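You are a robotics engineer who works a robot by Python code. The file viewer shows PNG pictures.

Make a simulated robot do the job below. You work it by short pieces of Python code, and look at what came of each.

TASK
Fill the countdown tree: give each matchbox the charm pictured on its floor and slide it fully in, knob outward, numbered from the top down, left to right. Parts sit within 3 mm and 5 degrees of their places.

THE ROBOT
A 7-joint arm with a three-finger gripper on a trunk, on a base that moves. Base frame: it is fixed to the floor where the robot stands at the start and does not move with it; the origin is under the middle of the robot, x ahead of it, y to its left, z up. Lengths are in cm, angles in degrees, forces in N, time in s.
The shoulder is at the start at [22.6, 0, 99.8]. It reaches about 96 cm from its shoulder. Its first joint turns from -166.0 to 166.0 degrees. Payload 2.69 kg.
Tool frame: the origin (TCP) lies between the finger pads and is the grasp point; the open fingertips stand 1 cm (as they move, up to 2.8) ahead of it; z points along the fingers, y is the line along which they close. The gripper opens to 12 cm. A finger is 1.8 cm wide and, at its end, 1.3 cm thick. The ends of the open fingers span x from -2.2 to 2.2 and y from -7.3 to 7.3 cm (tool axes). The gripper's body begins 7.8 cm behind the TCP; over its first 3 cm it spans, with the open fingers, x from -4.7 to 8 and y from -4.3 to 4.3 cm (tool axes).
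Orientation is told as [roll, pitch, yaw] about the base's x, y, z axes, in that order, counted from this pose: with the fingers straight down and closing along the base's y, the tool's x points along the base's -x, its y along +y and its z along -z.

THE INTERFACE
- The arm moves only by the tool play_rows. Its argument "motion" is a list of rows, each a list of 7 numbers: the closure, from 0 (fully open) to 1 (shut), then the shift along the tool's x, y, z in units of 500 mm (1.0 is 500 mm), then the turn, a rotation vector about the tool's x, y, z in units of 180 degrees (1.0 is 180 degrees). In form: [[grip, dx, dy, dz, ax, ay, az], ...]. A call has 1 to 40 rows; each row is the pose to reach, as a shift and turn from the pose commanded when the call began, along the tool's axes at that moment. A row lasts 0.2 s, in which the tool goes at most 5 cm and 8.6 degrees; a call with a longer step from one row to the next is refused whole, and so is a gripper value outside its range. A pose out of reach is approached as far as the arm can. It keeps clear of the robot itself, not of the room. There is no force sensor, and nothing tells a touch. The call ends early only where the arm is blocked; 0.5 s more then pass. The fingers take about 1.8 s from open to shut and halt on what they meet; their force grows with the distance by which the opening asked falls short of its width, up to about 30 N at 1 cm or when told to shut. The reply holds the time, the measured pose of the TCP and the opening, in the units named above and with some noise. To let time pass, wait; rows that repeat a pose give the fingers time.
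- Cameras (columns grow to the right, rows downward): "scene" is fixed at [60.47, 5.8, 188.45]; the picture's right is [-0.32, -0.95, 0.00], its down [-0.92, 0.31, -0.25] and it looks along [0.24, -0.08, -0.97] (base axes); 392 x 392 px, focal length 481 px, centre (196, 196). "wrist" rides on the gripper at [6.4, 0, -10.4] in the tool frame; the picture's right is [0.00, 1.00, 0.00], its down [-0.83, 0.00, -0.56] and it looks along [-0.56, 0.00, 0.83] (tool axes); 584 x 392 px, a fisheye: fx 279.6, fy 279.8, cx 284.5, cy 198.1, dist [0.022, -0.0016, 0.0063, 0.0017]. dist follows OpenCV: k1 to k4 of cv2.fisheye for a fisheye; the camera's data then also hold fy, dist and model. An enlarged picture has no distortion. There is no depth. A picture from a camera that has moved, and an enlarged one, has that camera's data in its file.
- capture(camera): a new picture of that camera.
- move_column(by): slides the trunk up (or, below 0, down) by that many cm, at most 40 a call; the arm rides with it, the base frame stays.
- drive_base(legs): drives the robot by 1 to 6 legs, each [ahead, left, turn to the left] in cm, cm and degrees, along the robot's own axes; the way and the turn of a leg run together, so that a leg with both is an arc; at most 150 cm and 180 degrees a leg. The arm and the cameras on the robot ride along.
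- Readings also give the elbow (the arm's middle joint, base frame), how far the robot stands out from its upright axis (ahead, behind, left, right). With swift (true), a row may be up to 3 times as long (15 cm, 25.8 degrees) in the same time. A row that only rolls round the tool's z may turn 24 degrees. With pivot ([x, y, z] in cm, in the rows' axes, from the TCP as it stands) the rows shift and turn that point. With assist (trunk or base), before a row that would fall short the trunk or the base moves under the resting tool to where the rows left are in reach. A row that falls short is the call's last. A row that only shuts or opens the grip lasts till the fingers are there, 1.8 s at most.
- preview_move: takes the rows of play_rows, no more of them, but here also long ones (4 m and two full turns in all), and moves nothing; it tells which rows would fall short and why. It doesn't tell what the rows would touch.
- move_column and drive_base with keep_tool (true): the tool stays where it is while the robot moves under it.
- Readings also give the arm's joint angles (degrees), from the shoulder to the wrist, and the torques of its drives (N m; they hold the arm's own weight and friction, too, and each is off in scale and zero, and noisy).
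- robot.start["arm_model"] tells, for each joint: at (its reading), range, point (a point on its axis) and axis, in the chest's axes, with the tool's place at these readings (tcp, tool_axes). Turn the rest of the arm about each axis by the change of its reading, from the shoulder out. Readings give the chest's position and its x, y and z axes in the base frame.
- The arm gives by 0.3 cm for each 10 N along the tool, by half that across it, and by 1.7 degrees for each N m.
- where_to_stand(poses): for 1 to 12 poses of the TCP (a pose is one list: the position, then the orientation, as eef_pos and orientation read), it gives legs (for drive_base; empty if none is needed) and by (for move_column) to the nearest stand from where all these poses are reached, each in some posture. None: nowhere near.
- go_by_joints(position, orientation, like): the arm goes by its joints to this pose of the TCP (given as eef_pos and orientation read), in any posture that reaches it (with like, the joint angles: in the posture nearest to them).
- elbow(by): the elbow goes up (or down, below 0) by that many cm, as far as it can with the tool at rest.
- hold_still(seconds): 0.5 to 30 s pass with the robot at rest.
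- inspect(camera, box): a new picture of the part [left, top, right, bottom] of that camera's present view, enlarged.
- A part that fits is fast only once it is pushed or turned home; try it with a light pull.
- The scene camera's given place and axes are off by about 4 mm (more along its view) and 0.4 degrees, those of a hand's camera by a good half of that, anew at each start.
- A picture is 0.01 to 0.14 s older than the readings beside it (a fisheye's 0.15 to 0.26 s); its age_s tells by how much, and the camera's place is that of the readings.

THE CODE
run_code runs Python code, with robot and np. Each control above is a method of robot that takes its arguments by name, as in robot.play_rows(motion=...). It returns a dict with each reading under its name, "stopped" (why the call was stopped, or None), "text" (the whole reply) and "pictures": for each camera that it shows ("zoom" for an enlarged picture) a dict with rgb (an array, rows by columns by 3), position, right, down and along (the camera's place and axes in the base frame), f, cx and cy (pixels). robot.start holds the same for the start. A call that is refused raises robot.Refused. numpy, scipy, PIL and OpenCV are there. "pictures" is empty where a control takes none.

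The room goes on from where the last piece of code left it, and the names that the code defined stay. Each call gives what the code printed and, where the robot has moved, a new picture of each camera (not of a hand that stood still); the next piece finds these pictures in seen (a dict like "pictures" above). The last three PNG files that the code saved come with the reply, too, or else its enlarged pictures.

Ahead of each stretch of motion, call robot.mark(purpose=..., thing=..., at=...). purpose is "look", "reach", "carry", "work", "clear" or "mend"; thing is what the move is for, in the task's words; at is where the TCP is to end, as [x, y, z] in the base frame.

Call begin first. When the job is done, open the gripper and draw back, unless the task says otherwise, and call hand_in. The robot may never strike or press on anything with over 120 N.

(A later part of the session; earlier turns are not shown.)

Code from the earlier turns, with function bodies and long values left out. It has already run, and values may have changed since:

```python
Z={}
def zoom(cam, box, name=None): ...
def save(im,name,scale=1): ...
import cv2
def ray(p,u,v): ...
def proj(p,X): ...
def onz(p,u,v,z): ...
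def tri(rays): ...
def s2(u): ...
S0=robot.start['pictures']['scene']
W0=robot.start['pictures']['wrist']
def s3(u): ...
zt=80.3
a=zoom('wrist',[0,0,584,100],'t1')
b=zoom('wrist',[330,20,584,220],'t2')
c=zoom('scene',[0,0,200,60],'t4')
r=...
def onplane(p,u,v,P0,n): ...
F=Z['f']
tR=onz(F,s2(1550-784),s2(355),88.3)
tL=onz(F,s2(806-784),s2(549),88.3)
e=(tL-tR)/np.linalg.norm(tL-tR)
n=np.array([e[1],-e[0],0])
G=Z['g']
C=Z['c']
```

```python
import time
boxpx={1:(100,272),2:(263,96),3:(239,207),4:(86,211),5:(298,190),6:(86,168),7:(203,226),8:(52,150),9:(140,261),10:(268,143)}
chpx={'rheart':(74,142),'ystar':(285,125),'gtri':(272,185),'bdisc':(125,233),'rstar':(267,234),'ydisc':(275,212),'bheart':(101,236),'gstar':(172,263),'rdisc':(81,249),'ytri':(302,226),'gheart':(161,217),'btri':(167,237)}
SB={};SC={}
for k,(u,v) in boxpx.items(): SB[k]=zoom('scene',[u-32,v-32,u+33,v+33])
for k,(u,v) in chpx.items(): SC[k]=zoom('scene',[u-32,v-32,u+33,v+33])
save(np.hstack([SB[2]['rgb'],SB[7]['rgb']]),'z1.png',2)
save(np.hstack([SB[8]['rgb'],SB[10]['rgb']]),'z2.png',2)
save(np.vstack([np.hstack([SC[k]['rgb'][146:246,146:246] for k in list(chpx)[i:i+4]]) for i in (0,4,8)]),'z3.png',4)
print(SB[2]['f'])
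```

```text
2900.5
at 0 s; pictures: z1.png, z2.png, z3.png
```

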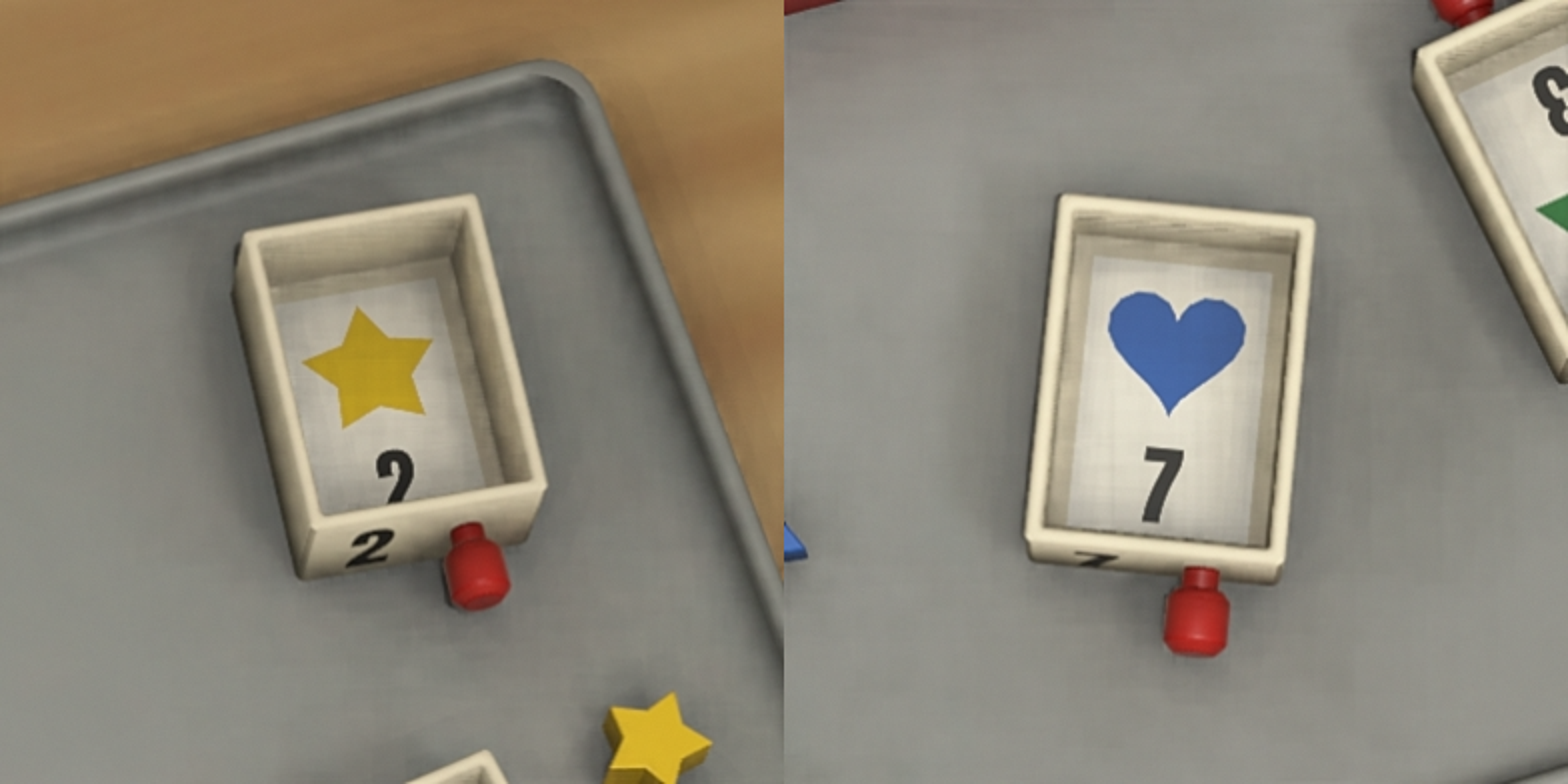

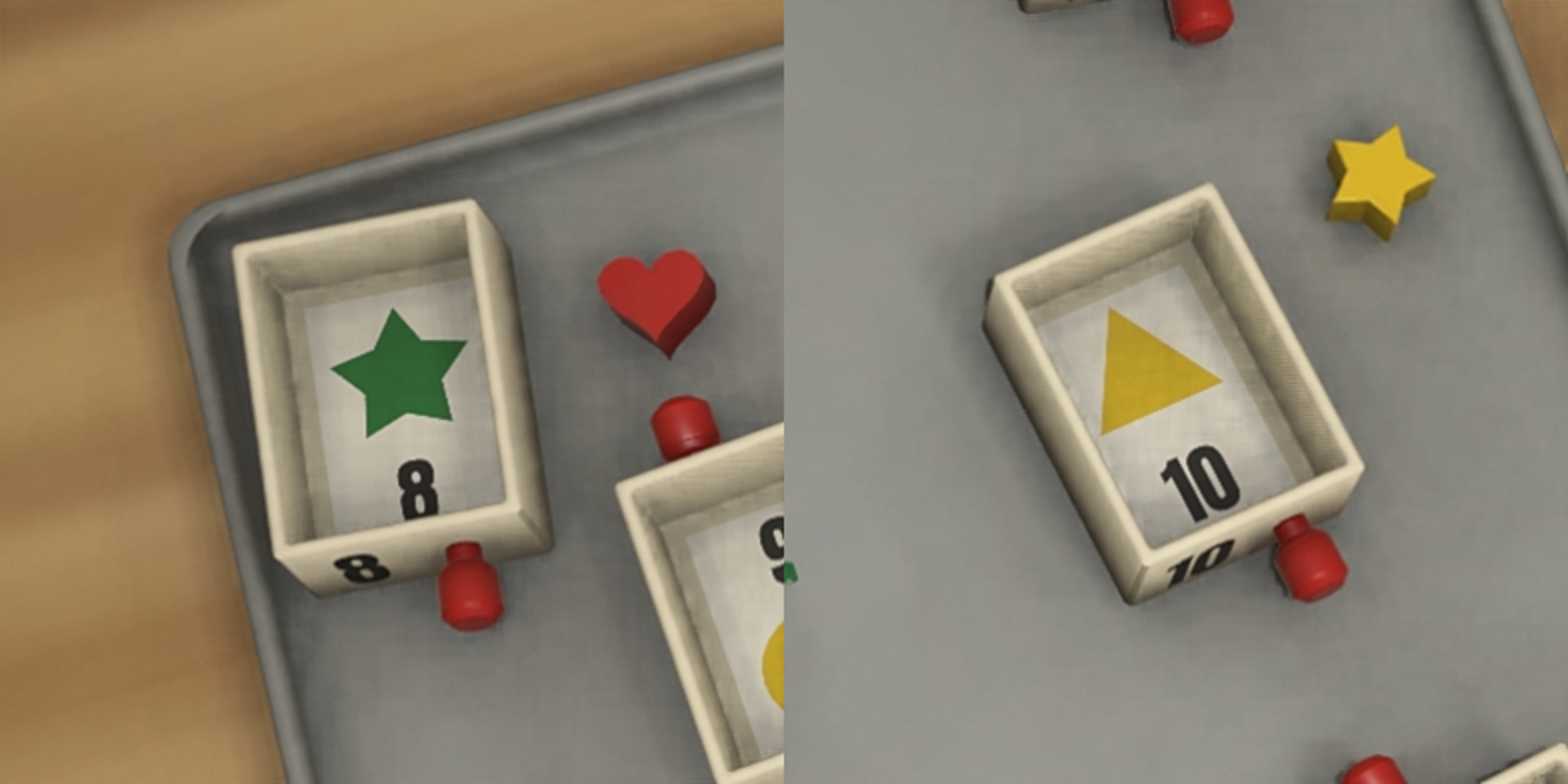

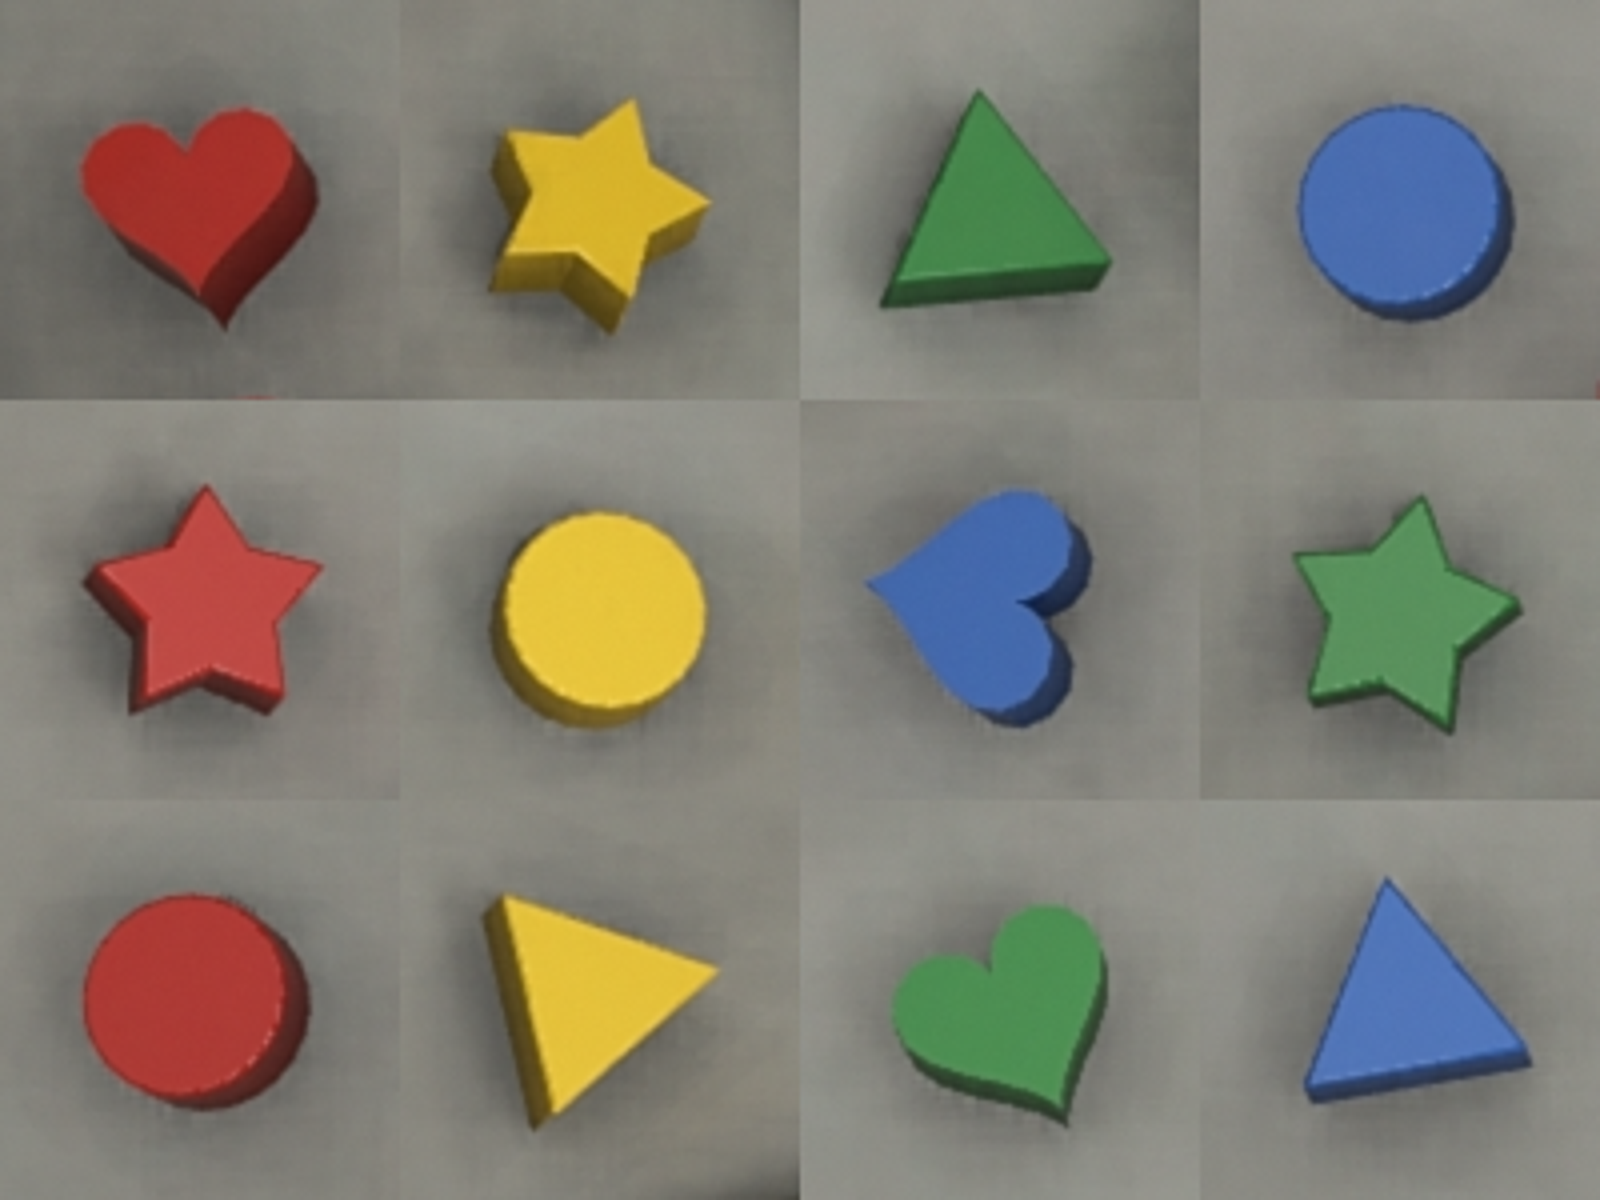

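```python
from scipy.optimize import least_squares
from scipy.spatial.transform import Rotation as Rot, Slerp
from scipy.ndimage import map_coordinates, gaussian_filter
from scipy.spatial import ConvexHull
def Rz(a):
    a=np.radians(a); return np.array([[np.cos(a),-np.sin(a),0],[np.sin(a),np.cos(a),0],[0,0,1]])
def Ry(a):
    a=np.radians(a); return np.array([[np.cos(a),0,np.sin(a)],[0,1,0],[-np.sin(a),0,np.cos(a)]])
def Rx(a):
    a=np.radians(a); return np.array([[1,0,0],[0,np.cos(a),-np.sin(a)],[0,np.sin(a),np.cos(a)]])
# outlines: local +x is the 'up' of the picture (star point, triangle apex, heart lobes)
def outline(kind,s=1.0,q=0.5):
    if kind=='star':
        a=np.arange(10)*np.pi/5; r=np.where(np.arange(10)%2==0,1,q); return s*np.c_[r*np.cos(a),r*np.sin(a)]
    if kind=='tri':
        a=np.arange(3)*2*np.pi/3; return s*np.c_[np.cos(a),np.sin(a)]
    if kind=='disc':
        a=np.arange(32)*np.pi/16; return s*np.c_[np.cos(a),np.sin(a)]
    t=np.arange(48)*np.pi/24; X=16*np.sin(t)**3; Y=13*np.cos(t)-5*np.cos(2*t)-2*np.cos(3*t)-np.cos(4*t)
    return s*np.c_[Y/16,X/16]
def colmask(rgb,col):
    I=rgb.astype(np.float32)+3; R,G,B=I[...,0],I[...,1],I[...,2]; S=R+G+B
    f={'r':(R-G)/S/0.36,'g':(G-R)/S/0.2,'b':(B-R)/S/0.25,'y':(np.minimum(R,G*1.2)-B)/S/0.42}[col]
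    return f
def prism_mask(p,P2,z0,z1,box,ss=4):
    x0,y0,x1,y1=box
    top=(proj(p,np.c_[P2,np.full(len(P2),z1)])-[x0,y0]+0.5)*ss-0.5
    bot=(proj(p,np.c_[P2,np.full(len(P2),z0)])-[x0,y0]+0.5)*ss-0.5
    M=np.zeros(((y1-y0)*ss,(x1-x0)*ss),np.uint8)
    f=lambda A:np.round(A*16).astype(np.int32)
    cv2.fillPoly(M,[f(top)],255,shift=4)
    if z1>z0:
        cv2.fillPoly(M,[f(bot)],255,shift=4)
        for i in range(len(P2)):
            j=(i+1)%len(P2); cv2.fillConvexPoly(M,f(np.array([top[i],top[j],bot[j],bot[i]])),255,shift=4)
    return cv2.resize(M.astype(np.float32)/255,(x1-x0,y1-y0),interpolation=cv2.INTER_AREA)
def lsq_fd(fun,x0,steps,it=12):
    x=np.array(x0,float); r=fun(x)
    for _ in range(it):
        J=np.stack([(fun(x+np.eye(len(x))[i]*steps[i])-fun(x-np.eye(len(x))[i]*steps[i]))/2 for i in range(len(x))],1)
        d=-np.linalg.solve(J.T@J+1e-3*np.eye(len(x)),J.T@r)*steps
        for a in (1.5,1,0.5,0.2):
            r2=fun(x+a*d)
            if r2@r2<r@r: x=x+a*d; r=r2; break
        else: break
    return x,r
def charm_obs(p,name,X,rad=1.9):
    c=proj(p,X); sc=p['f']/((X-p['position'])@p['along']); h=int(rad*sc*1.15)
    H,Wd=p['rgb'].shape[:2]
    box=(max(0,int(c[0])-h),max(0,int(c[1])-h),min(Wd,int(c[0])+h),min(H,int(c[1])+h))
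    m=colmask(p['rgb'][box[1]:box[3],box[0]:box[2]],name[0])
    B=(m>0.5).astype(np.uint8); n,L,st,ce=cv2.connectedComponentsWithStats(B)
    ok=[i for i in range(1,n) if st[i,4]>0.3*sc*sc]
    i=min(ok,key=lambda i:np.linalg.norm(ce[i]+box[:2]-c))
    keep=cv2.dilate((L==i).astype(np.uint8),np.ones((5,5),np.uint8))
    return np.clip((m-0.5)*3+0.5,0,1)*keep,box,ce[i]+box[:2],sc
ZT=80.8
CH={}
for k,(u,v) in chpx.items():
    p=SC[k]; X=onz(S0,u,v,ZT+0.4); m,box,ce,sc=charm_obs(p,k,X); X=onz(p,*ce,ZT+0.4); kind=k[1:]
    mg=gaussian_filter(m,1.0)
    s0={'star':1.13,'tri':1.2,'disc':0.92,'heart':1.0}[kind]
    def fun(x): return (gaussian_filter(prism_mask(p,outline(kind,x[3],x[5])@Rz(x[2])[:2,:2].T+x[:2],ZT,ZT+x[4],box),1.0)-mg).ravel()
    per={'star':72,'tri':120,'disc':10,'heart':360}[kind]
    a=min(np.arange(0,per,10),key=lambda a:np.sum(fun(np.array([X[0],X[1],a,s0,0.8,0.52]))**2))
    x,r=lsq_fd(fun,[X[0],X[1],a,s0,0.8,0.52],np.array([.03,.03,2,.03,.1,.03]))
    CH[k]=x; print(k,x,round(float(r@r),1))
```

```text
rheart [108.22  20.13 350.     1.01   1.11   0.52] 12.6
ystar [ 96.39 -28.68  32.1    1.1    0.92   0.6 ] 3.4
gtri [ 83.35 -20.38 107.02   1.2    0.99   0.52] 1.0
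bdisc [83.43 14.86  0.21  0.93  0.84  0.52] 3.0
rstar [ 73.07 -15.47  53.54   1.11   0.79   0.58] 5.0
ydisc [ 77.17 -18.9    0.38   0.94   0.78   0.52] 6.2
bheart [ 84.59  20.3  244.18   1.02   1.06   0.52] 5.7
gstar [73.63  6.93 42.07  1.12  0.57  0.58] 1.2
rdisc [ 83.2   25.27 -12.31   0.93   0.92   0.52] 4.9
ytri [ 72.38 -23.45  21.36   1.21   0.99   0.52] 2.9
gheart [84.33  5.99  9.28  1.03  0.75  0.52] 3.7
btri [ 79.53   6.11 111.23   1.19   1.18   0.52] 1.0
at 0 s; pictures: none, as the robot has not moved
```

```python
WANT={1:'rheart',2:'ystar',3:'gtri',4:'bdisc',5:'rstar',6:'ydisc',7:'bheart',8:'gstar',9:'rdisc',10:'ytri'}
def edge_search(p,uv,nrm,k,mode='any',sig=0.8):
    if '_g' not in p: p['_g']=gaussian_filter(p['rgb'].astype(np.float32),(sig,sig,0))
    G=p['_g']; s=np.arange(-k-1,k+1.01,0.5)
    tang=np.c_[-nrm[:,1],nrm[:,0]]; V=0
    for t in (-1.5,0,1.5):
        Q=uv[:,None,:]+nrm[:,None,:]*s[None,:,None]+tang[:,None,:]*t
        V=V+np.stack([map_coordinates(G[...,c],[Q[...,1],Q[...,0]],order=1,mode='nearest') for c in range(3)],-1)/3
    D=V[:,2:]-V[:,:-2]; s=s[1:-1]
    lum=D.mean(-1); chrom=D[...,0]-D[...,2]
    if mode=='any': g=np.linalg.norm(D,axis=-1)
    elif mode=='dark_out': g=np.maximum(0,-lum-1.5*chrom)
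    elif mode=='cream': g=np.abs(lum)+2*np.maximum(0,-chrom)
    elif mode=='bright_out': g=np.maximum(0,lum)
    elif callable(mode): g=mode(D,V[:,1:-1])
    w=g*np.exp(-0.5*(s/(1.2*k))**2)
    i=np.clip(w.argmax(1),1,len(s)-2); r=np.arange(len(uv))
    a,b,c=g[r,i-1],g[r,i],g[r,i+1]; den=a-2*b+c
    off=np.where(den<-1e-6,0.5*(a-c)/np.minimum(den,-1e-6),0).clip(-1,1)
    return s[i]+0.5*off,b
DIM=dict(L=6.45,W=4.73,H=2.8,t=0.3,r=0.08)
def box_edges(R,T,cam,dim,n=14):
    """silhouette samples of the rounded box + inner rim where it occludes the inside; returns points, tangents, outward dirs, kind"""
    L,W_,H,t,r=[dim[k] for k in 'LWHtr']; c=R.T@(cam-T); out=[]
    h=np.array([L/2,W_/2,H/2]); c0=c-[0,0,H/2]; s=np.linspace(0.08,0.92,n)*2-1
    for ax in range(3):
        a,b=[i for i in range(3) if i!=ax]
        for sa in(-1,1):
            for sb in(-1,1):
                va=sa*c0[a]>h[a]; vb=sb*c0[b]>h[b]
                if va==vb: continue
                P=np.zeros((n,3)); P[:,ax]=s*h[ax]; P[:,a]=sa*(h[a]-r); P[:,b]=sb*(h[b]-r)
                e=np.eye(3)[ax]; nn=np.cross(e,P[0]-c0); nn/=np.linalg.norm(nn)
                if nn@P[n//2]<0: nn=-nn
                if ax==2: P=P[::2]
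                out.append((P+nn*r+[0,0,H/2],e,nn,'top' if ax!=2 and sb>0 else 'sil'))
    for ax in (0,1):
        a=1-ax
        for sa in(-1,1):
            if sa*c0[a]>h[a]-t+0.08*abs(c0[2]):
                P=np.zeros((n,3)); P[:,ax]=s*(h[ax]-t); P[:,a]=sa*(h[a]-t+r); P[:,2]=h[2]-r
                e=np.eye(3)[ax]; nn=np.cross(e,P[0]-c0); nn/=np.linalg.norm(nn)
                if nn[a]*sa>0: nn=-nn
                out.append((P+nn*r+[0,0,H/2],e,nn,'in'))
    P=np.vstack([o[0] for o in out])@R.T+T
    E=np.vstack([np.tile(o[1],(len(o[0]),1)) for o in out])@R.T
    N=np.vstack([np.tile(o[2],(len(o[0]),1)) for o in out])@R.T
    K=np.concatenate([[o[3]]*len(o[0]) for o in out])
    return P,E,N,K
def img_normals(p,P,E,N):
    uv=proj(p,P); t=proj(p,P+0.01*E)-uv; t/=np.linalg.norm(t,axis=1,keepdims=True)
    nr=np.c_[-t[:,1],t[:,0]]; sg=np.sign(np.sum(nr*(proj(p,P+0.01*N)-uv),1))
    return uv,nr*sg[:,None]
def overlay(p,pts_list,scale=2,crop=None):
    I=cv2.resize(p['rgb'],None,fx=scale,fy=scale,interpolation=cv2.INTER_CUBIC)
    cols=[(255,0,255),(0,255,255),(255,255,0),(0,255,0)]
    for j,uv in enumerate(pts_list):
        for u,v in np.atleast_2d(uv):
            if abs(u)<1e4 and abs(v)<1e4: cv2.circle(I,(int(round(((u+.5)*scale-.5)*8)),int(round(((v+.5)*scale-.5)*8))),10,cols[j%4],-1,cv2.LINE_AA,3)
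    return I
def box_matches(p,R,T,dim,k):
    P,E,N,K=box_edges(R,T,p['position'],dim); uv,nr=img_normals(p,P,E,N)
    d=np.zeros(len(P)); g=np.zeros(len(P))
    for kind,mode in (('top','dark_out'),('sil','cream'),('in','any')):
        m=K==kind
        if m.any(): d[m],g[m]=edge_search(p,uv[m],nr[m],k if kind!='in' else min(k,3),mode)
    H,Wd=p['rgb'].shape[:2]
    ok=(g>4)&(uv[:,0]>3)&(uv[:,1]>3)&(uv[:,0]<Wd-4)&(uv[:,1]<H-4)
    return (P-T)@R,uv+nr*d[:,None],nr,ok,K
# first guesses from the knob and the picture
knobpx={1:(92,290),2:(270,111),3:(227,192),4:(101,199),5:(285,176),6:(77,153),7:(205,245),8:(59,166),9:(136,242),10:(280,157)}
BX={}
for b,p in SB.items():
    Xp=onz(S0,*boxpx[b],ZT+2); Xk=onz(S0,*knobpx[b],ZT+1.4)
    yaw=np.degrees(np.arctan2(*(Xk-Xp)[[1,0]]))-11
    x=np.array([Xp[0],Xp[1],yaw])
    for k in (14,10,6,4,3,2):
        Pl,Q,nr,ok,K=box_matches(p,Rz(x[2]),np.r_[x[:2],ZT],DIM,k)
        if k>4: ok&=K!='in'
        x=least_squares(lambda x:np.sum((proj(p,Pl@Rz(x[2]).T+np.r_[x[:2],ZT])-Q)*nr,1)[ok],x,loss='soft_l1',f_scale=0.5).x
    BX[b]=x; print(b,x)
ims=[overlay(SB[b],[proj(SB[b],box_edges(Rz(BX[b][2]),np.r_[BX[b][:2],ZT],SB[b]['position'],DIM)[0])],1.5)[110:490,110:490] for b in range(1,11)]
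save(np.vstack([np.hstack(ims[:4]),np.hstack(ims[4:8]),np.hstack(ims[8:]+ims[:2])]),'z1.png')
```

```text
1 [ 76.81  22.21 123.96]
2 [ 104.97  -26.12 -188.16]
3 [ 80.84 -11.21   6.36]
4 [ 91.03  21.82 -81.5 ]
5 [ 80.32 -25.42   9.31]
6 [100.79  19.1    3.32]
7 [ 79.33  -2.17 155.77]
8 [ 107.45   25.39 -186.58]
9 [ 76.2   13.38 -15.45]
10 [  93.17  -22.94 -173.86]
at 0 s; pictures: z1.png
```

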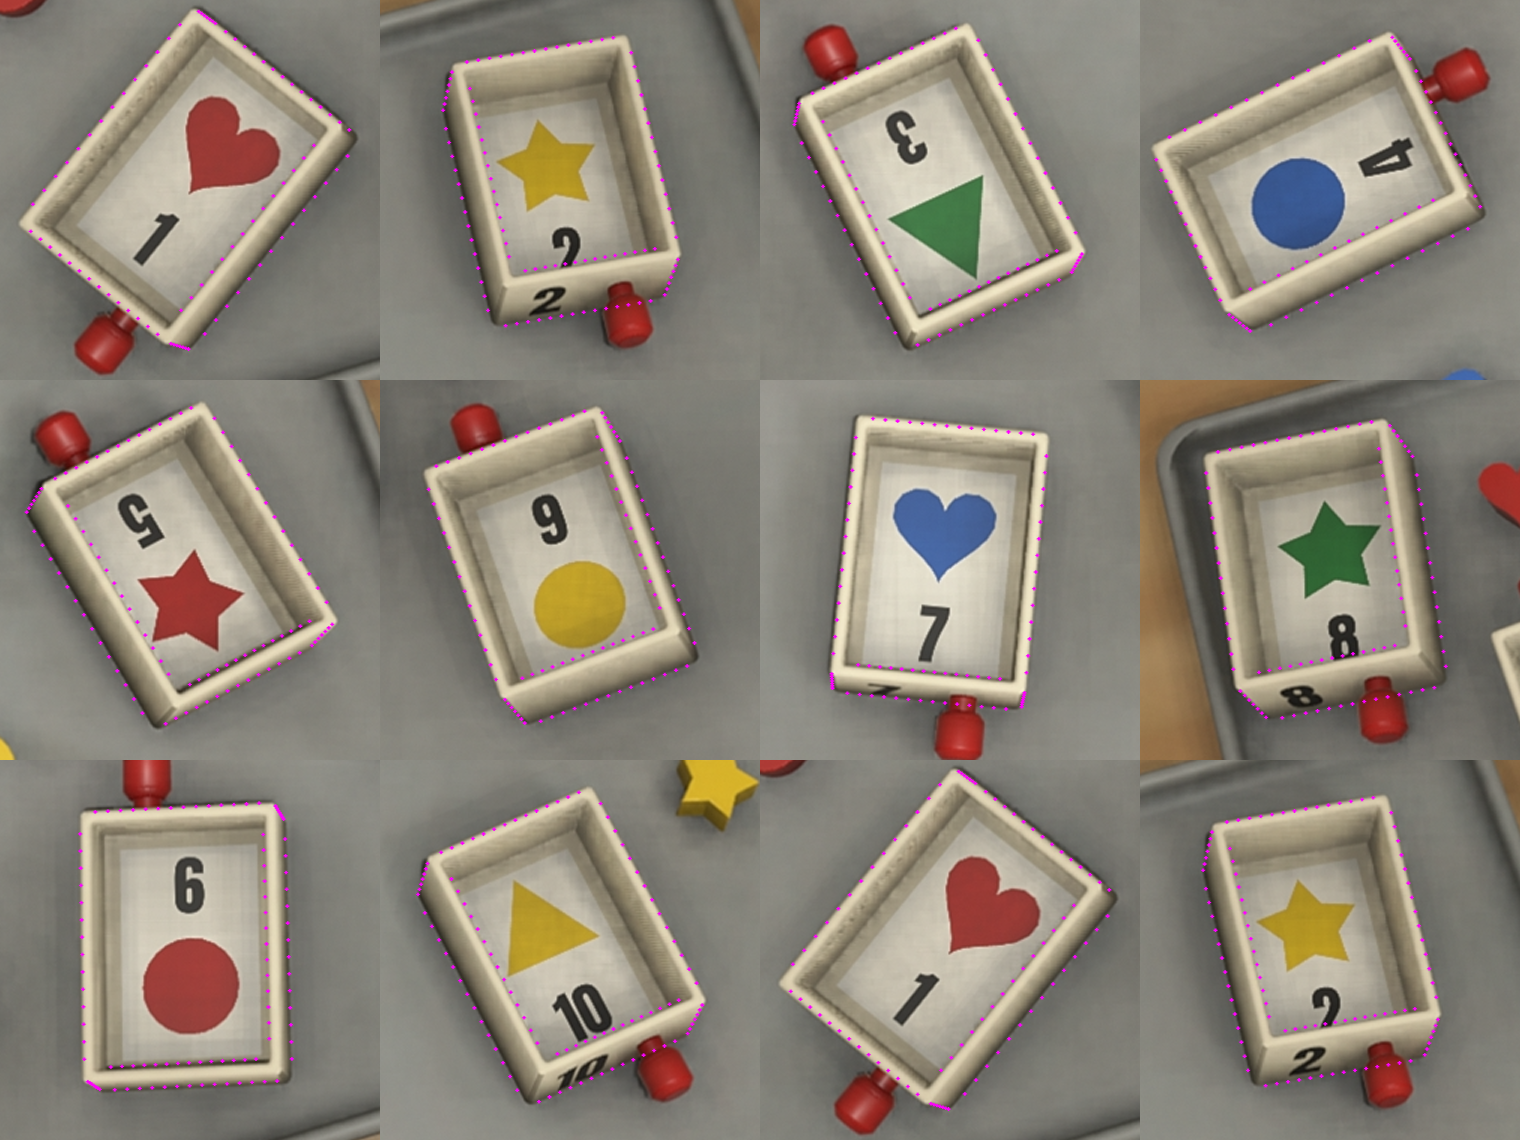

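```python
for it,k in enumerate((4,3,2)):
    M={b:box_matches(SB[b],Rz(BX[b][2]),np.r_[BX[b][:2],ZT],DIM,k) for b in SB}
    def dims(v): return dict(L=v[0],W=v[1],H=v[2],t=v[3],r=0.08)
    # points' derivatives by the dims
    v0=np.array([DIM[q] for q in 'LWHt']); dP={}
    for b in SB:
        f=lambda v:(box_edges(Rz(BX[b][2]),np.r_[BX[b][:2],ZT],SB[b]['position'],dims(v))[0]-np.r_[BX[b][:2],ZT])@Rz(BX[b][2])
        dP[b]=np.stack([(f(v0+1e-4*np.eye(4)[i])-f(v0))/1e-4 for i in range(4)],-1)
    def fun(x):
        o=[]
        for j,b in enumerate(SB):
            Pl,Q,nr,ok,K=M[b]; y=x[4+3*j:7+3*j]
            o.append(np.sum((proj(SB[b],(Pl+dP[b]@(x[:4]-v0))@Rz(y[2]).T+np.r_[y[:2],ZT])-Q)*nr,1)[ok])
        return np.concatenate(o)
    s=least_squares(fun,np.r_[v0,np.concatenate([BX[b] for b in SB])],loss='soft_l1',f_scale=0.4)
    DIM=dims(s.x[:4]); BX={b:s.x[4+3*j:7+3*j] for j,b in enumerate(SB)}
    print(DIM,np.std(s.fun))
for b in BX:
    p=SB[b]; R=Rz(BX[b][2]); T=np.r_[BX[b][:2],ZT]
    m,box,ce,sc=charm_obs(p,WANT[b],T+R@[-0.8,0,0.3],2.2)
    print(b,BX[b],'pic',R.T@(onz(p,*ce,ZT+0.3)-T))
for u,v in [(1196,655),(1165,620),(1229,625),(1184,577),(1219,580)]:
    R=Rz(BX[7][2]); print(R.T@(onz(SB[7],s2(u-784),s2(v),ZT+1.5)-np.r_[BX[7][:2],ZT]))
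AM=robot.start['arm_model']; Q0=np.array(AM['at']); PT=np.array(AM['point']); AX=np.array(AM['axis']); AX/=np.linalg.norm(AX,axis=1,keepdims=True)
RNG=np.array(AM['range']); TCP0=np.array(AM['tcp']); TA0=np.array(AM['tool_axes']).T
def fk(q,chest):
    R=np.eye(3); t=np.zeros(3); pts=[]; axs=[]
    for i in range(7):
        pts.append(R@PT[i]+t+chest); axs.append(R@AX[i])
        Ri=Rot.from_rotvec(AX[i]*np.radians(q[i]-Q0[i])).as_matrix()
        t=t+R@(PT[i]-Ri@PT[i]); R=R@Ri
    return R@TCP0+t+chest,R@TA0,np.array(pts),np.array(axs)
R0=np.diag([-1.,1,-1])
def ori2R(o): return Rz(o[2])@Ry(o[1])@Rx(o[0])@R0
def R2ori(R): return Rot.from_matrix(R@R0).as_euler('xyz',degrees=True)
print(fk(Q0,np.array(robot.start['chest position']))[:3])
r=robot.preview_move(motion=[[0,-0.4,0,0,0,0,0]]); print(r)
```

```text
{'L': np.float64(6.473116012075444), 'W': np.float64(4.709135819930548), 'H': np.float64(2.72548745355323), 't': np.float64(0.19137764783738054), 'r': 0.08} 0.7849356467258307
{'L': np.float64(6.473901308321044), 'W': np.float64(4.708573131963406), 'H': np.float64(2.7232976567118405), 't': np.float64(0.18974251302847872), 'r': 0.08} 0.6826936863696347
{'L': np.float64(6.472864595685301), 'W': np.float64(4.707182717368804), 'H': np.float64(2.7297908314273545), 't': np.float64(0.18896159864602496), 'r': 0.08} 0.5908169916045838
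1 [ 76.83  22.24 124.  ] pic [-1.08 -0.05  0.3 ]
2 [ 104.99  -26.15 -188.07] pic [-0.95  0.06  0.3 ]
3 [ 80.86 -11.23   6.4 ] pic [-0.81 -0.04  0.3 ]
4 [ 91.07  21.83 -81.55] pic [-0.82  0.07  0.3 ]
5 [ 80.35 -25.44   9.31] pic [-0.83 -0.08  0.3 ]
6 [100.81  19.14   3.13] pic [-0.74 -0.02  0.3 ]
7 [ 79.38  -2.19 155.84] pic [-1.13  0.    0.3 ]
8 [ 107.48   25.42 -186.58] pic [-0.93 -0.04  0.3 ]
9 [ 76.23  13.42 -15.92] pic [-0.83 -0.02  0.3 ]
10 [  93.2   -22.97 -173.83] pic [-0.9   0.08  0.3 ]
[4.91 0.94 1.5 ]
[4.32 0.31 1.5 ]
[4.29 1.5  1.5 ]
[3.49 0.59 1.5 ]
[3.48 1.23 1.5 ]
(array([ 48.74,  -9.85, 107.31]), array([[-1.,  0.,  0.],
       [ 0.,  1., -0.],
       [-0., -0., -1.]]), array([[ 22.58,   0.02, 109.8 ],
       [ 22.58,   0.02,  99.8 ],
       [ 29.47,   7.44, 103.55],
       [ 46.81,  22.42, 114.62],
       [ 49.17,  12.7 , 121.33],
       [ 48.73,  -9.84, 130.85],
       [ 48.73,  -9.85, 123.85]]))
{'stopped': None, 'text': 'every row is in reach', 'every row is in reach': '', 'pictures': {}}
at 0 s; pictures: scene, wrist
```

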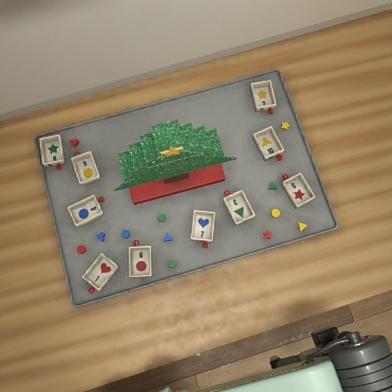

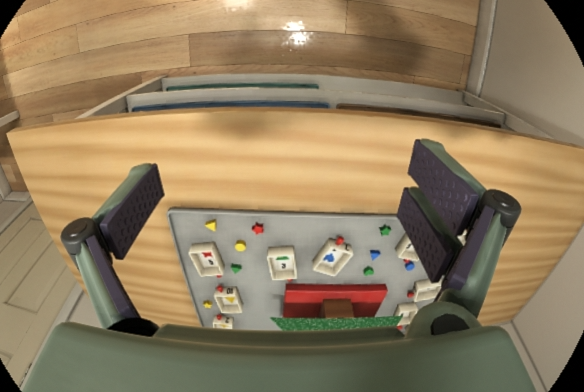

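```python
FL=np.diag([1.,-1,-1])
def Rht(h,t=0.0): return Rz(h)@Ry(t)@FL
def rv(R): return Rot.from_matrix(R).as_rotvec()
def ik(P,R,chest,q0,elb=None,n=60):
    q=np.array(q0,float)
    for _ in range(n):
        p,Rc,pts,axs=fk(q,chest); e=np.r_[P-p,20*rv(R@Rc.T)]
        J=np.vstack([np.cross(axs,p-pts).T,20*axs.T])
        if elb is not None:
            sw,g=swivel(q,chest,True); e=np.r_[e,10*np.radians((elb-sw+180)%360-180)]; J=np.vstack([J,10*g])
        dq=J.T@np.linalg.solve(J@J.T+0.3*np.eye(len(e)),e); m=np.abs(dq).max()
        q+=np.degrees(dq)*min(1,0.3/max(m,1e-9))
        if np.linalg.norm(e)<2e-3: break
    return q,np.linalg.norm(e)
def swivel(q,chest,grad=False):
    def f(q):
        pts=fk(q,chest)[2]; s,e,w=pts[1],pts[3],pts[5]; a=(w-s)/np.linalg.norm(w-s)
        l=np.cross([0,0,1],a); l/=np.linalg.norm(l); u=np.cross(a,l)
        return np.degrees(np.arctan2((e-s)@l,(e-s)@u))
    s=f(q)
    if not grad: return s
    return s,np.array([(f(q+0.01*np.eye(7)[i])-s)/0.01 if i<4 else 0 for i in range(7)])
print('start swivel',swivel(Q0,np.array([12.58,0,99.8])))
chest=np.array([33.0,0,103.6])
tests={'ins r4 y0':([104.3,0,91],-3,13),'ins r4 y8':([105.5,8,92],-3,13),'ins r1':([104.3,0,101.3],-3,5),'ins r1 t13':([104.3,0,101.3],-3,13),
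 'ytri':([72.4,-23.5,83.6],-188.6,0),'rel10':([94,-23,86.5],-204,0),'b10':([91,-23,84],-174,13),'b8':([105,25.7,84.3],173.4,13),'b8n':([105,25.7,84.3],-186.6,13),'b2':([103,-26,84],-188,5),'b7':([77,-1,84],-204,13),'b7p':([77,-1,84],156,13),'b1':([75.5,24,84],124,5),'b9':([78.5,13,84],-16,13),'b6':([103,19.3,84],3,5),'rheart':([108.2,20.1,83.6],170,0)}
for k,(P,h,t) in tests.items():
    for sw in (15,45,75):
        q=Q0.copy(); P=np.array(P,float); Ps=np.array([69.2,-9.9,111.1])
        for s in np.linspace(0,1,12)[1:]: q,e=ik(Ps+(P-Ps)*s,Rht(-180+(h+180)*s,t*s),chest,q,87+(sw-87)*s,n=8 if s<1 else 40)
        print(k,sw,np.round(q),'err %.2f'%e,'LIM' if ((q<RNG[:,0])|(q>RNG[:,1])).any() else '',np.round(fk(q,chest)[2][3]))
```

```text
start swivel 92.06282626648357
ins r4 y0 15 [ -8. 125. 162.  54.  15.  86.  -4.] err 0.00 LIM [ 74.   3. 121.]
ins r4 y0 45 [-21. 117. 128.  54.  42.  92. -16.] err 0.00  [ 75.   9. 118.]
ins r4 y0 75 [-27. 105.  99.  54.  67. 103. -24.] err 0.00  [ 76.  13. 112.]
ins r4 y8 15 [-13. 121. 163.  45.  16.  91.   4.] err 0.00 LIM [ 75.   6. 119.]
ins r4 y8 45 [-24. 115. 130.  45.  43.  96.  -6.] err 0.00  [ 75.  11. 117.]
ins r4 y8 75 [-29. 104. 100.  45.  70. 106. -13.] err 0.00  [ 75.  14. 112.]
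ins r1 15 [-10. 135. 160.  56.  14.  86.  -4.] err 0.00 LIM [ 70.   4. 127.]
ins r1 45 [-25. 127. 123.  56.  41.  93. -17.] err 0.00 LIM [ 72.  10. 123.]
ins r1 75 [-30. 113.  94.  56.  66. 104. -25.] err 0.00  [ 74.  13. 118.]
ins r1 t13 15 [ -7. 127. 162.  42.  14. 100.  -3.] err 0.00 LIM [ 74.   2. 123.]
ins r1 t13 45 [-17. 121. 128.  42.  40. 105. -12.] err 0.00  [ 74.   7. 120.]
ins r1 t13 75 [-22. 111.  98.  42.  66. 113. -19.] err 0.00  [ 76.   9. 116.]
ytri 15 [  5. 155. 143. 128.  27.  34. 126.] err 0.00 LIM [ 61.  -4. 135.]
ytri 45 [-21. 132. 108. 128.  61.  54.  98.] err 0.00 LIM [ 70.   7. 127.]
ytri 75 [-26. 106.  92. 128.  78.  79.  88.] err 0.00  [ 76.  12. 113.]
rel10 15 [  8. 139. 157.  89.  19.  54. 167.] err 0.00 LIM [ 69.  -5. 129.]
rel10 45 [-13. 125. 121.  89.  50.  66. 147.] err 0.00 LIM [ 73.   4. 123.]
rel10 75 [-20. 105.  96.  89.  75.  84. 137.] err 0.00  [ 77.   9. 113.]
b10 15 [  8. 144. 154. 106.  40.  36. 114.] err 0.00 LIM [ 66.  -5. 131.]
b10 45 [-16. 127. 118. 106.  71.  56.  95.] err 0.00 LIM [ 72.   5. 124.]
b10 75 [-24. 104.  96. 106.  91.  80.  91.] err 0.00  [ 76.  11. 112.]
b8 15 [ -36.  127.  161.   71.   11.   47. -155.] err 0.00 LIM [ 68.  17. 123.]
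b8 45 [ -52.  117.  127.   71.   48.   56. -174.] err 0.00 LIM [ 65.  24. 118.]
b8 75 [ -60.  101.  100.   71.   77.   71. -183.] err 0.00 LIM [ 64.  29. 110.]
b8n 15 [-36. 127. 161.  71.  11.  47. 205.] err 0.00 LIM [ 68.  17. 123.]
b8n 45 [-52. 117. 127.  71.  48.  56. 186.] err 0.00 LIM [ 65.  24. 118.]
b8n 75 [-60. 101. 100.  71.  77.  71. 177.] err 0.00 LIM [ 64.  29. 110.]
b2 15 [ 14. 126. 161.  68.  20.  56. 153.] err 0.00 LIM [ 73.  -8. 122.]
b2 45 [ -2. 117. 128.  68.  52.  66. 138.] err 0.00  [ 76.  -1. 118.]
b2 75 [-10. 101. 101.  68.  79.  81. 131.] err 0.00  [ 79.   3. 110.]
b7 15 [-52. 161. 127. 143.  36.  16. 173.] err 0.00 LIM [ 54.   9. 137.]
b7 45 [-73. 135.  99. 143.  76.  41. 139.] err 0.00 LIM [ 54.  24. 128.]
b7 75 [-75. 106.  88. 143.  88.  69. 134.] err 0.00  [ 55.  32. 114.]
b7p 15 [ -52.  161.  127.  143.   36.   16. -187.] err 0.00 LIM [ 54.   9. 137.]
b7p 45 [ -73.  135.   99.  143.   76.   41. -221.] err 0.00 LIM [ 54.  24. 128.]
b7p 75 [ -75.  106.   88.  143.   88.   69. -226.] err 0.00 LIM [ 55.  32. 114.]
b1 15 [ -69.  153.  146.  123.   17.   36. -100.] err 0.00 LIM [ 52.  17. 134.]
b1 45 [ -95.  132.  110.  123.   55.   52. -131.] err 0.00 LIM [ 44.  28. 127.]
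b1 75 [-101.  106.   92.  123.   75.   76. -144.] err 0.00  [ 40.  35. 113.]
b9 15 [-43. 151. 148. 120.  28.  50.   8.] err 0.00 LIM [ 59.  12. 134.]
b9 45 [-69. 130. 112. 120.  55.  68. -14.] err 0.00 LIM [ 56.  25. 126.]
b9 75 [-76. 105.  94. 120.  73.  91. -26.] err 0.00  [ 55.  33. 113.]
b6 15 [-27. 124. 162.  63.  17.  68.   5.] err 0.00 LIM [ 72.  13. 121.]
b6 45 [-41. 115. 129.  63.  47.  76.  -8.] err 0.00  [ 70.  20. 117.]
b6 75 [-48. 101. 101.  63.  74.  90. -16.] err 0.00  [ 69.  24. 110.]
rheart 15 [ -24.  117.  163.   50.   16.   69. -160.] err 0.00 LIM [ 74.  13. 117.]
rheart 45 [ -36.  110.  131.   50.   47.   76. -171.] err 0.00  [ 73.  18. 114.]
rheart 75 [ -41.   99.  102.   50.   75.   86. -177.] err 0.00 LIM [ 72.  21. 108.]
at 0 s; pictures: none, as the robot has not moved
```

```python
LOG=[]
ST=dict(P=np.array(robot.start['eef_pos'],float),R=ori2R(robot.start['orientation']),g=0.0,h=-180.0,t=0.0,last=robot.start)
def meas():
    r=ST['last']; return np.array(r['eef_pos'],float),ori2R(r['orientation'])
def report(r):
    ST['last']=r; LOG.append({k:v for k,v in r.items() if k!='pictures'}); P,R=meas()
    print('t=%.1f'%r['clock'],'pos',P,'ori',r['orientation'],'open',r['opening'],'| dP',P-ST['P'],'dR',np.degrees(rv(R@ST['R'].T)),'| q',np.round(r['joint angles']),'elb',r['elbow'],'chest',r['chest position'],'STOP: '+str(r['stopped']) if r['stopped'] else '')
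def rows_for(poses):
    rows=[]
    for P,R,g in poses:
        rows.append([float(g)]+list(ST['R'].T@(P-ST['P'])/50)+list(rv(ST['R'].T@R)/np.pi))
    return [[float(v) for v in r] for r in rows]
def g_of(o): return float(np.clip(1-o/12.0,0,1))
def curve(ways,rad=3.0):
    """ways: list of [x,y,z,h,t,opening]; a dense polyline with rounded corners"""
    Wp=np.array(ways,float); wt=np.array([1,1,1,0.5,0.5,0.0]); out=[Wp[0]]
    rads=np.broadcast_to(rad,(max(len(Wp)-2,1),))
    for i in range(1,len(Wp)-1):
        a,b,c=Wp[i-1],Wp[i],Wp[i+1]; la=np.linalg.norm((b-a)[:3]); lc=np.linalg.norm((c-b)[:3])
        fa=min(rads[i-1]/max(la,1e-6),0.5 if i>1 else 0.8); fc=min(rads[i-1]/max(lc,1e-6),0.5 if i<len(Wp)-2 else 0.8)
        p0=b+(a-b)*fa; p2=b+(c-b)*fc
        out+=list(out[-1]+(p0-out[-1])*np.linspace(0,1,40)[1:,None])
        s=np.linspace(0,1,30)[1:,None]; out+=list((1-s)**2*p0+2*s*(1-s)*b+s*s*p2)
    out+=list(out[-1]+(Wp[-1]-out[-1])*np.linspace(0,1,40)[1:,None])
    return np.array(out)
def timed(C,v=4.0,w=8.0,go=1.3,ramp=(2.5,3.5)):
    D=np.diff(C,axis=0); dt=np.maximum.reduce([np.linalg.norm(D[:,:3],axis=1)/v,np.hypot(D[:,3],D[:,4])/w,np.abs(D[:,5])/go])+1e-9
    s=np.r_[0,np.cumsum(dt)]; S=s[-1]; a,b=ramp
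    if S<(a+b)/2: k=np.sqrt(S/((a+b)/2)); a*=k; b*=k; T=a+b
    else: T=S+(a+b)/2
    n=max(1,int(np.ceil(T))); tt=np.linspace(0,T,400); vel=np.minimum(1,np.minimum(tt/max(a,1e-6),(T-tt)/max(b,1e-6)))
    ss=np.r_[0,np.cumsum((vel[1:]+vel[:-1])/2)]; ss*=S/ss[-1]
    si=np.interp(np.arange(1,n+1)/n*T,tt,ss)
    return np.stack([np.interp(si,s,C[:,j]) for j in range(6)],1)
def here(): return np.r_[ST['P'],ST['h'],ST['t'],12*(1-ST['g'])]
ST['C']=np.eye(3)
def to_poses(A): return [(a[:3],Rht(a[3],a[4])@ST['C'],g_of(a[5])) for a in A]
def plan(ways,rad=3.0,**kw): return timed(curve([here()]+[list(w) for w in ways],rad),**kw)
def preview(A): return robot.preview_move(motion=rows_for(to_poses(A)))['text']
def play(A):
    assert len(A)<=40,len(A)
    ps=to_poses(A); r=robot.play_rows(motion=rows_for(ps))
    ST['P'],ST['R'],ST['g']=ps[-1][0].copy(),ps[-1][1],ps[-1][2]; ST['h'],ST['t']=A[-1][3],A[-1][4]
    report(r); return r
robot.mark(purpose='reach',thing='stand for the countdown tree',at=[48.7,-9.9,111.1])
r=robot.move_column(by=3.8); ST['P']=ST['P']+[0,0,3.8]; report(r); print(r['text'])
A=plan([[65.5,-9.9,118.0,-180,45,12]])
print(len(A),preview(A))
robot.mark(purpose='look',thing='wall above the countdown tree',at=[65.5,-9.9,118.0])
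r=play(A); print(r['text'])
```

```text
t=1.1 pos [ 48.8   -9.92 111.06] ori [0.0, 0.0, 0.0] open 12.0 | dP [ 0.09 -0.05 -0.08] dR [0. 0. 0.] | q [-47. 110.  45. 121.  46. 113.  89.] elb [46.64, 22.42, 118.26] chest [12.6, -0.01, 103.54] 
clock: 1.1
eef_pos: [48.8, -9.92, 111.06]
orientation: [0.0, 0.0, 0.0]
opening: 12.0
joint angles: [-47.1, 110.3, 45.4, 120.6, 46.5, 112.9, 88.9]
joint torques: [-0.07, 11.4, -5.96, -4.96, -0.23, 0.13, 0.06]
elbow: [46.64, 22.42, 118.26]
trunk travel left (down, up): [-61.3, 0.0]
robot x, y, heading: [0.29, -0.64, -0.3]
stands out: [55.4, 30.6, 30.6, 30.6]
chest position: [12.6, -0.01, 103.54]
chest axes: [[1.0, 0.0, -0.0002], [0.0, 1.0, 0.0], [0.0002, 0.0, 1.0]]
9 every row is in reach
t=3.3 pos [ 65.45 -10.09 118.06] ori [-0.1, -45.0, 0.0] open 12.0 | dP [-0.05 -0.19  0.06] dR [-0.07  0.   -0.07] | q [-51. 114.  47. 120.  91. 101. 106.] elb [44.74, 23.15, 120.45] chest [12.58, -0.01, 103.58] 
clock: 3.3
eef_pos: [65.45, -10.09, 118.06]
orientation: [-0.1, -45.0, 0.0]
opening: 12.0
joint angles: [-50.7, 114.1, 47.1, 120.4, 91.2, 101.4, 105.7]
joint torques: [-0.56, 10.67, -6.52, -4.66, 1.11, -0.31, 0.01]
elbow: [44.74, 23.15, 120.45]
joints allow a turn about the tool's z of: [60.0, -280.0]
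trunk travel left (down, up): [-61.3, 0.0]
robot x, y, heading: [0.29, -0.64, -0.3]
stands out: [67.8, 30.6, 30.6, 30.6]
chest position: [12.58, -0.01, 103.58]
chest axes: [[1.0, 0.0, 0.0], [0.0, 1.0, 0.0], [0.0, 0.0, 1.0]]
at 3 s; pictures: scene, wrist
```

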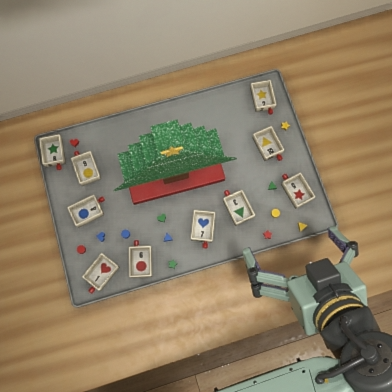

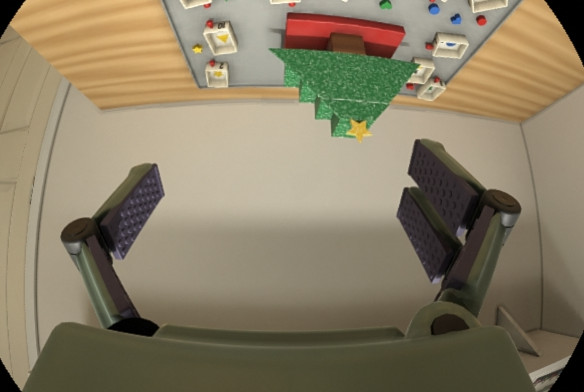

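```python
VIEWS=[]
def keep(p,tag):
    P,R=meas(); p=dict(p); p.update(tag=tag,eP=P,eR=R,cP=ST['P'].copy(),cR=ST['R'].copy(),opening=ST['last']['opening'],idx=len(LOG)); VIEWS.append(p); return p
def camtool(p):
    P,R=meas(); return R.T@(p['position']-P), R.T@np.stack([p['right'],p['down'],p['along']],1)
np.set_printoptions(precision=4); print(camtool(seen['wrist'])); np.set_printoptions(precision=2)
W1=keep(seen['wrist'],'look')
a=zoom('wrist',[0,0,584,392],'wide1'); save(np.rot90(a['rgb'],2),'z1.png',2)
b=zoom('scene',[230,215,392,392],'hand1'); save(b['rgb'],'z2.png',3)
c=zoom('wrist',[255,0,435,160],'tree1'); save(np.rot90(c['rgb'],2),'z3.png',2)
for bx in ([165,0,265,100],[395,0,495,105]): keep(zoom('wrist',bx),'look')
keep(c,'look');
```

```text
(array([  6.2225,  -0.008 , -10.3238]), array([[ 0.0054, -0.8313, -0.5559],
       [ 1.    ,  0.0042,  0.0035],
       [-0.0005, -0.5559,  0.8313]]))
at 3 s; pictures: z1.png, z2.png, z3.png
```

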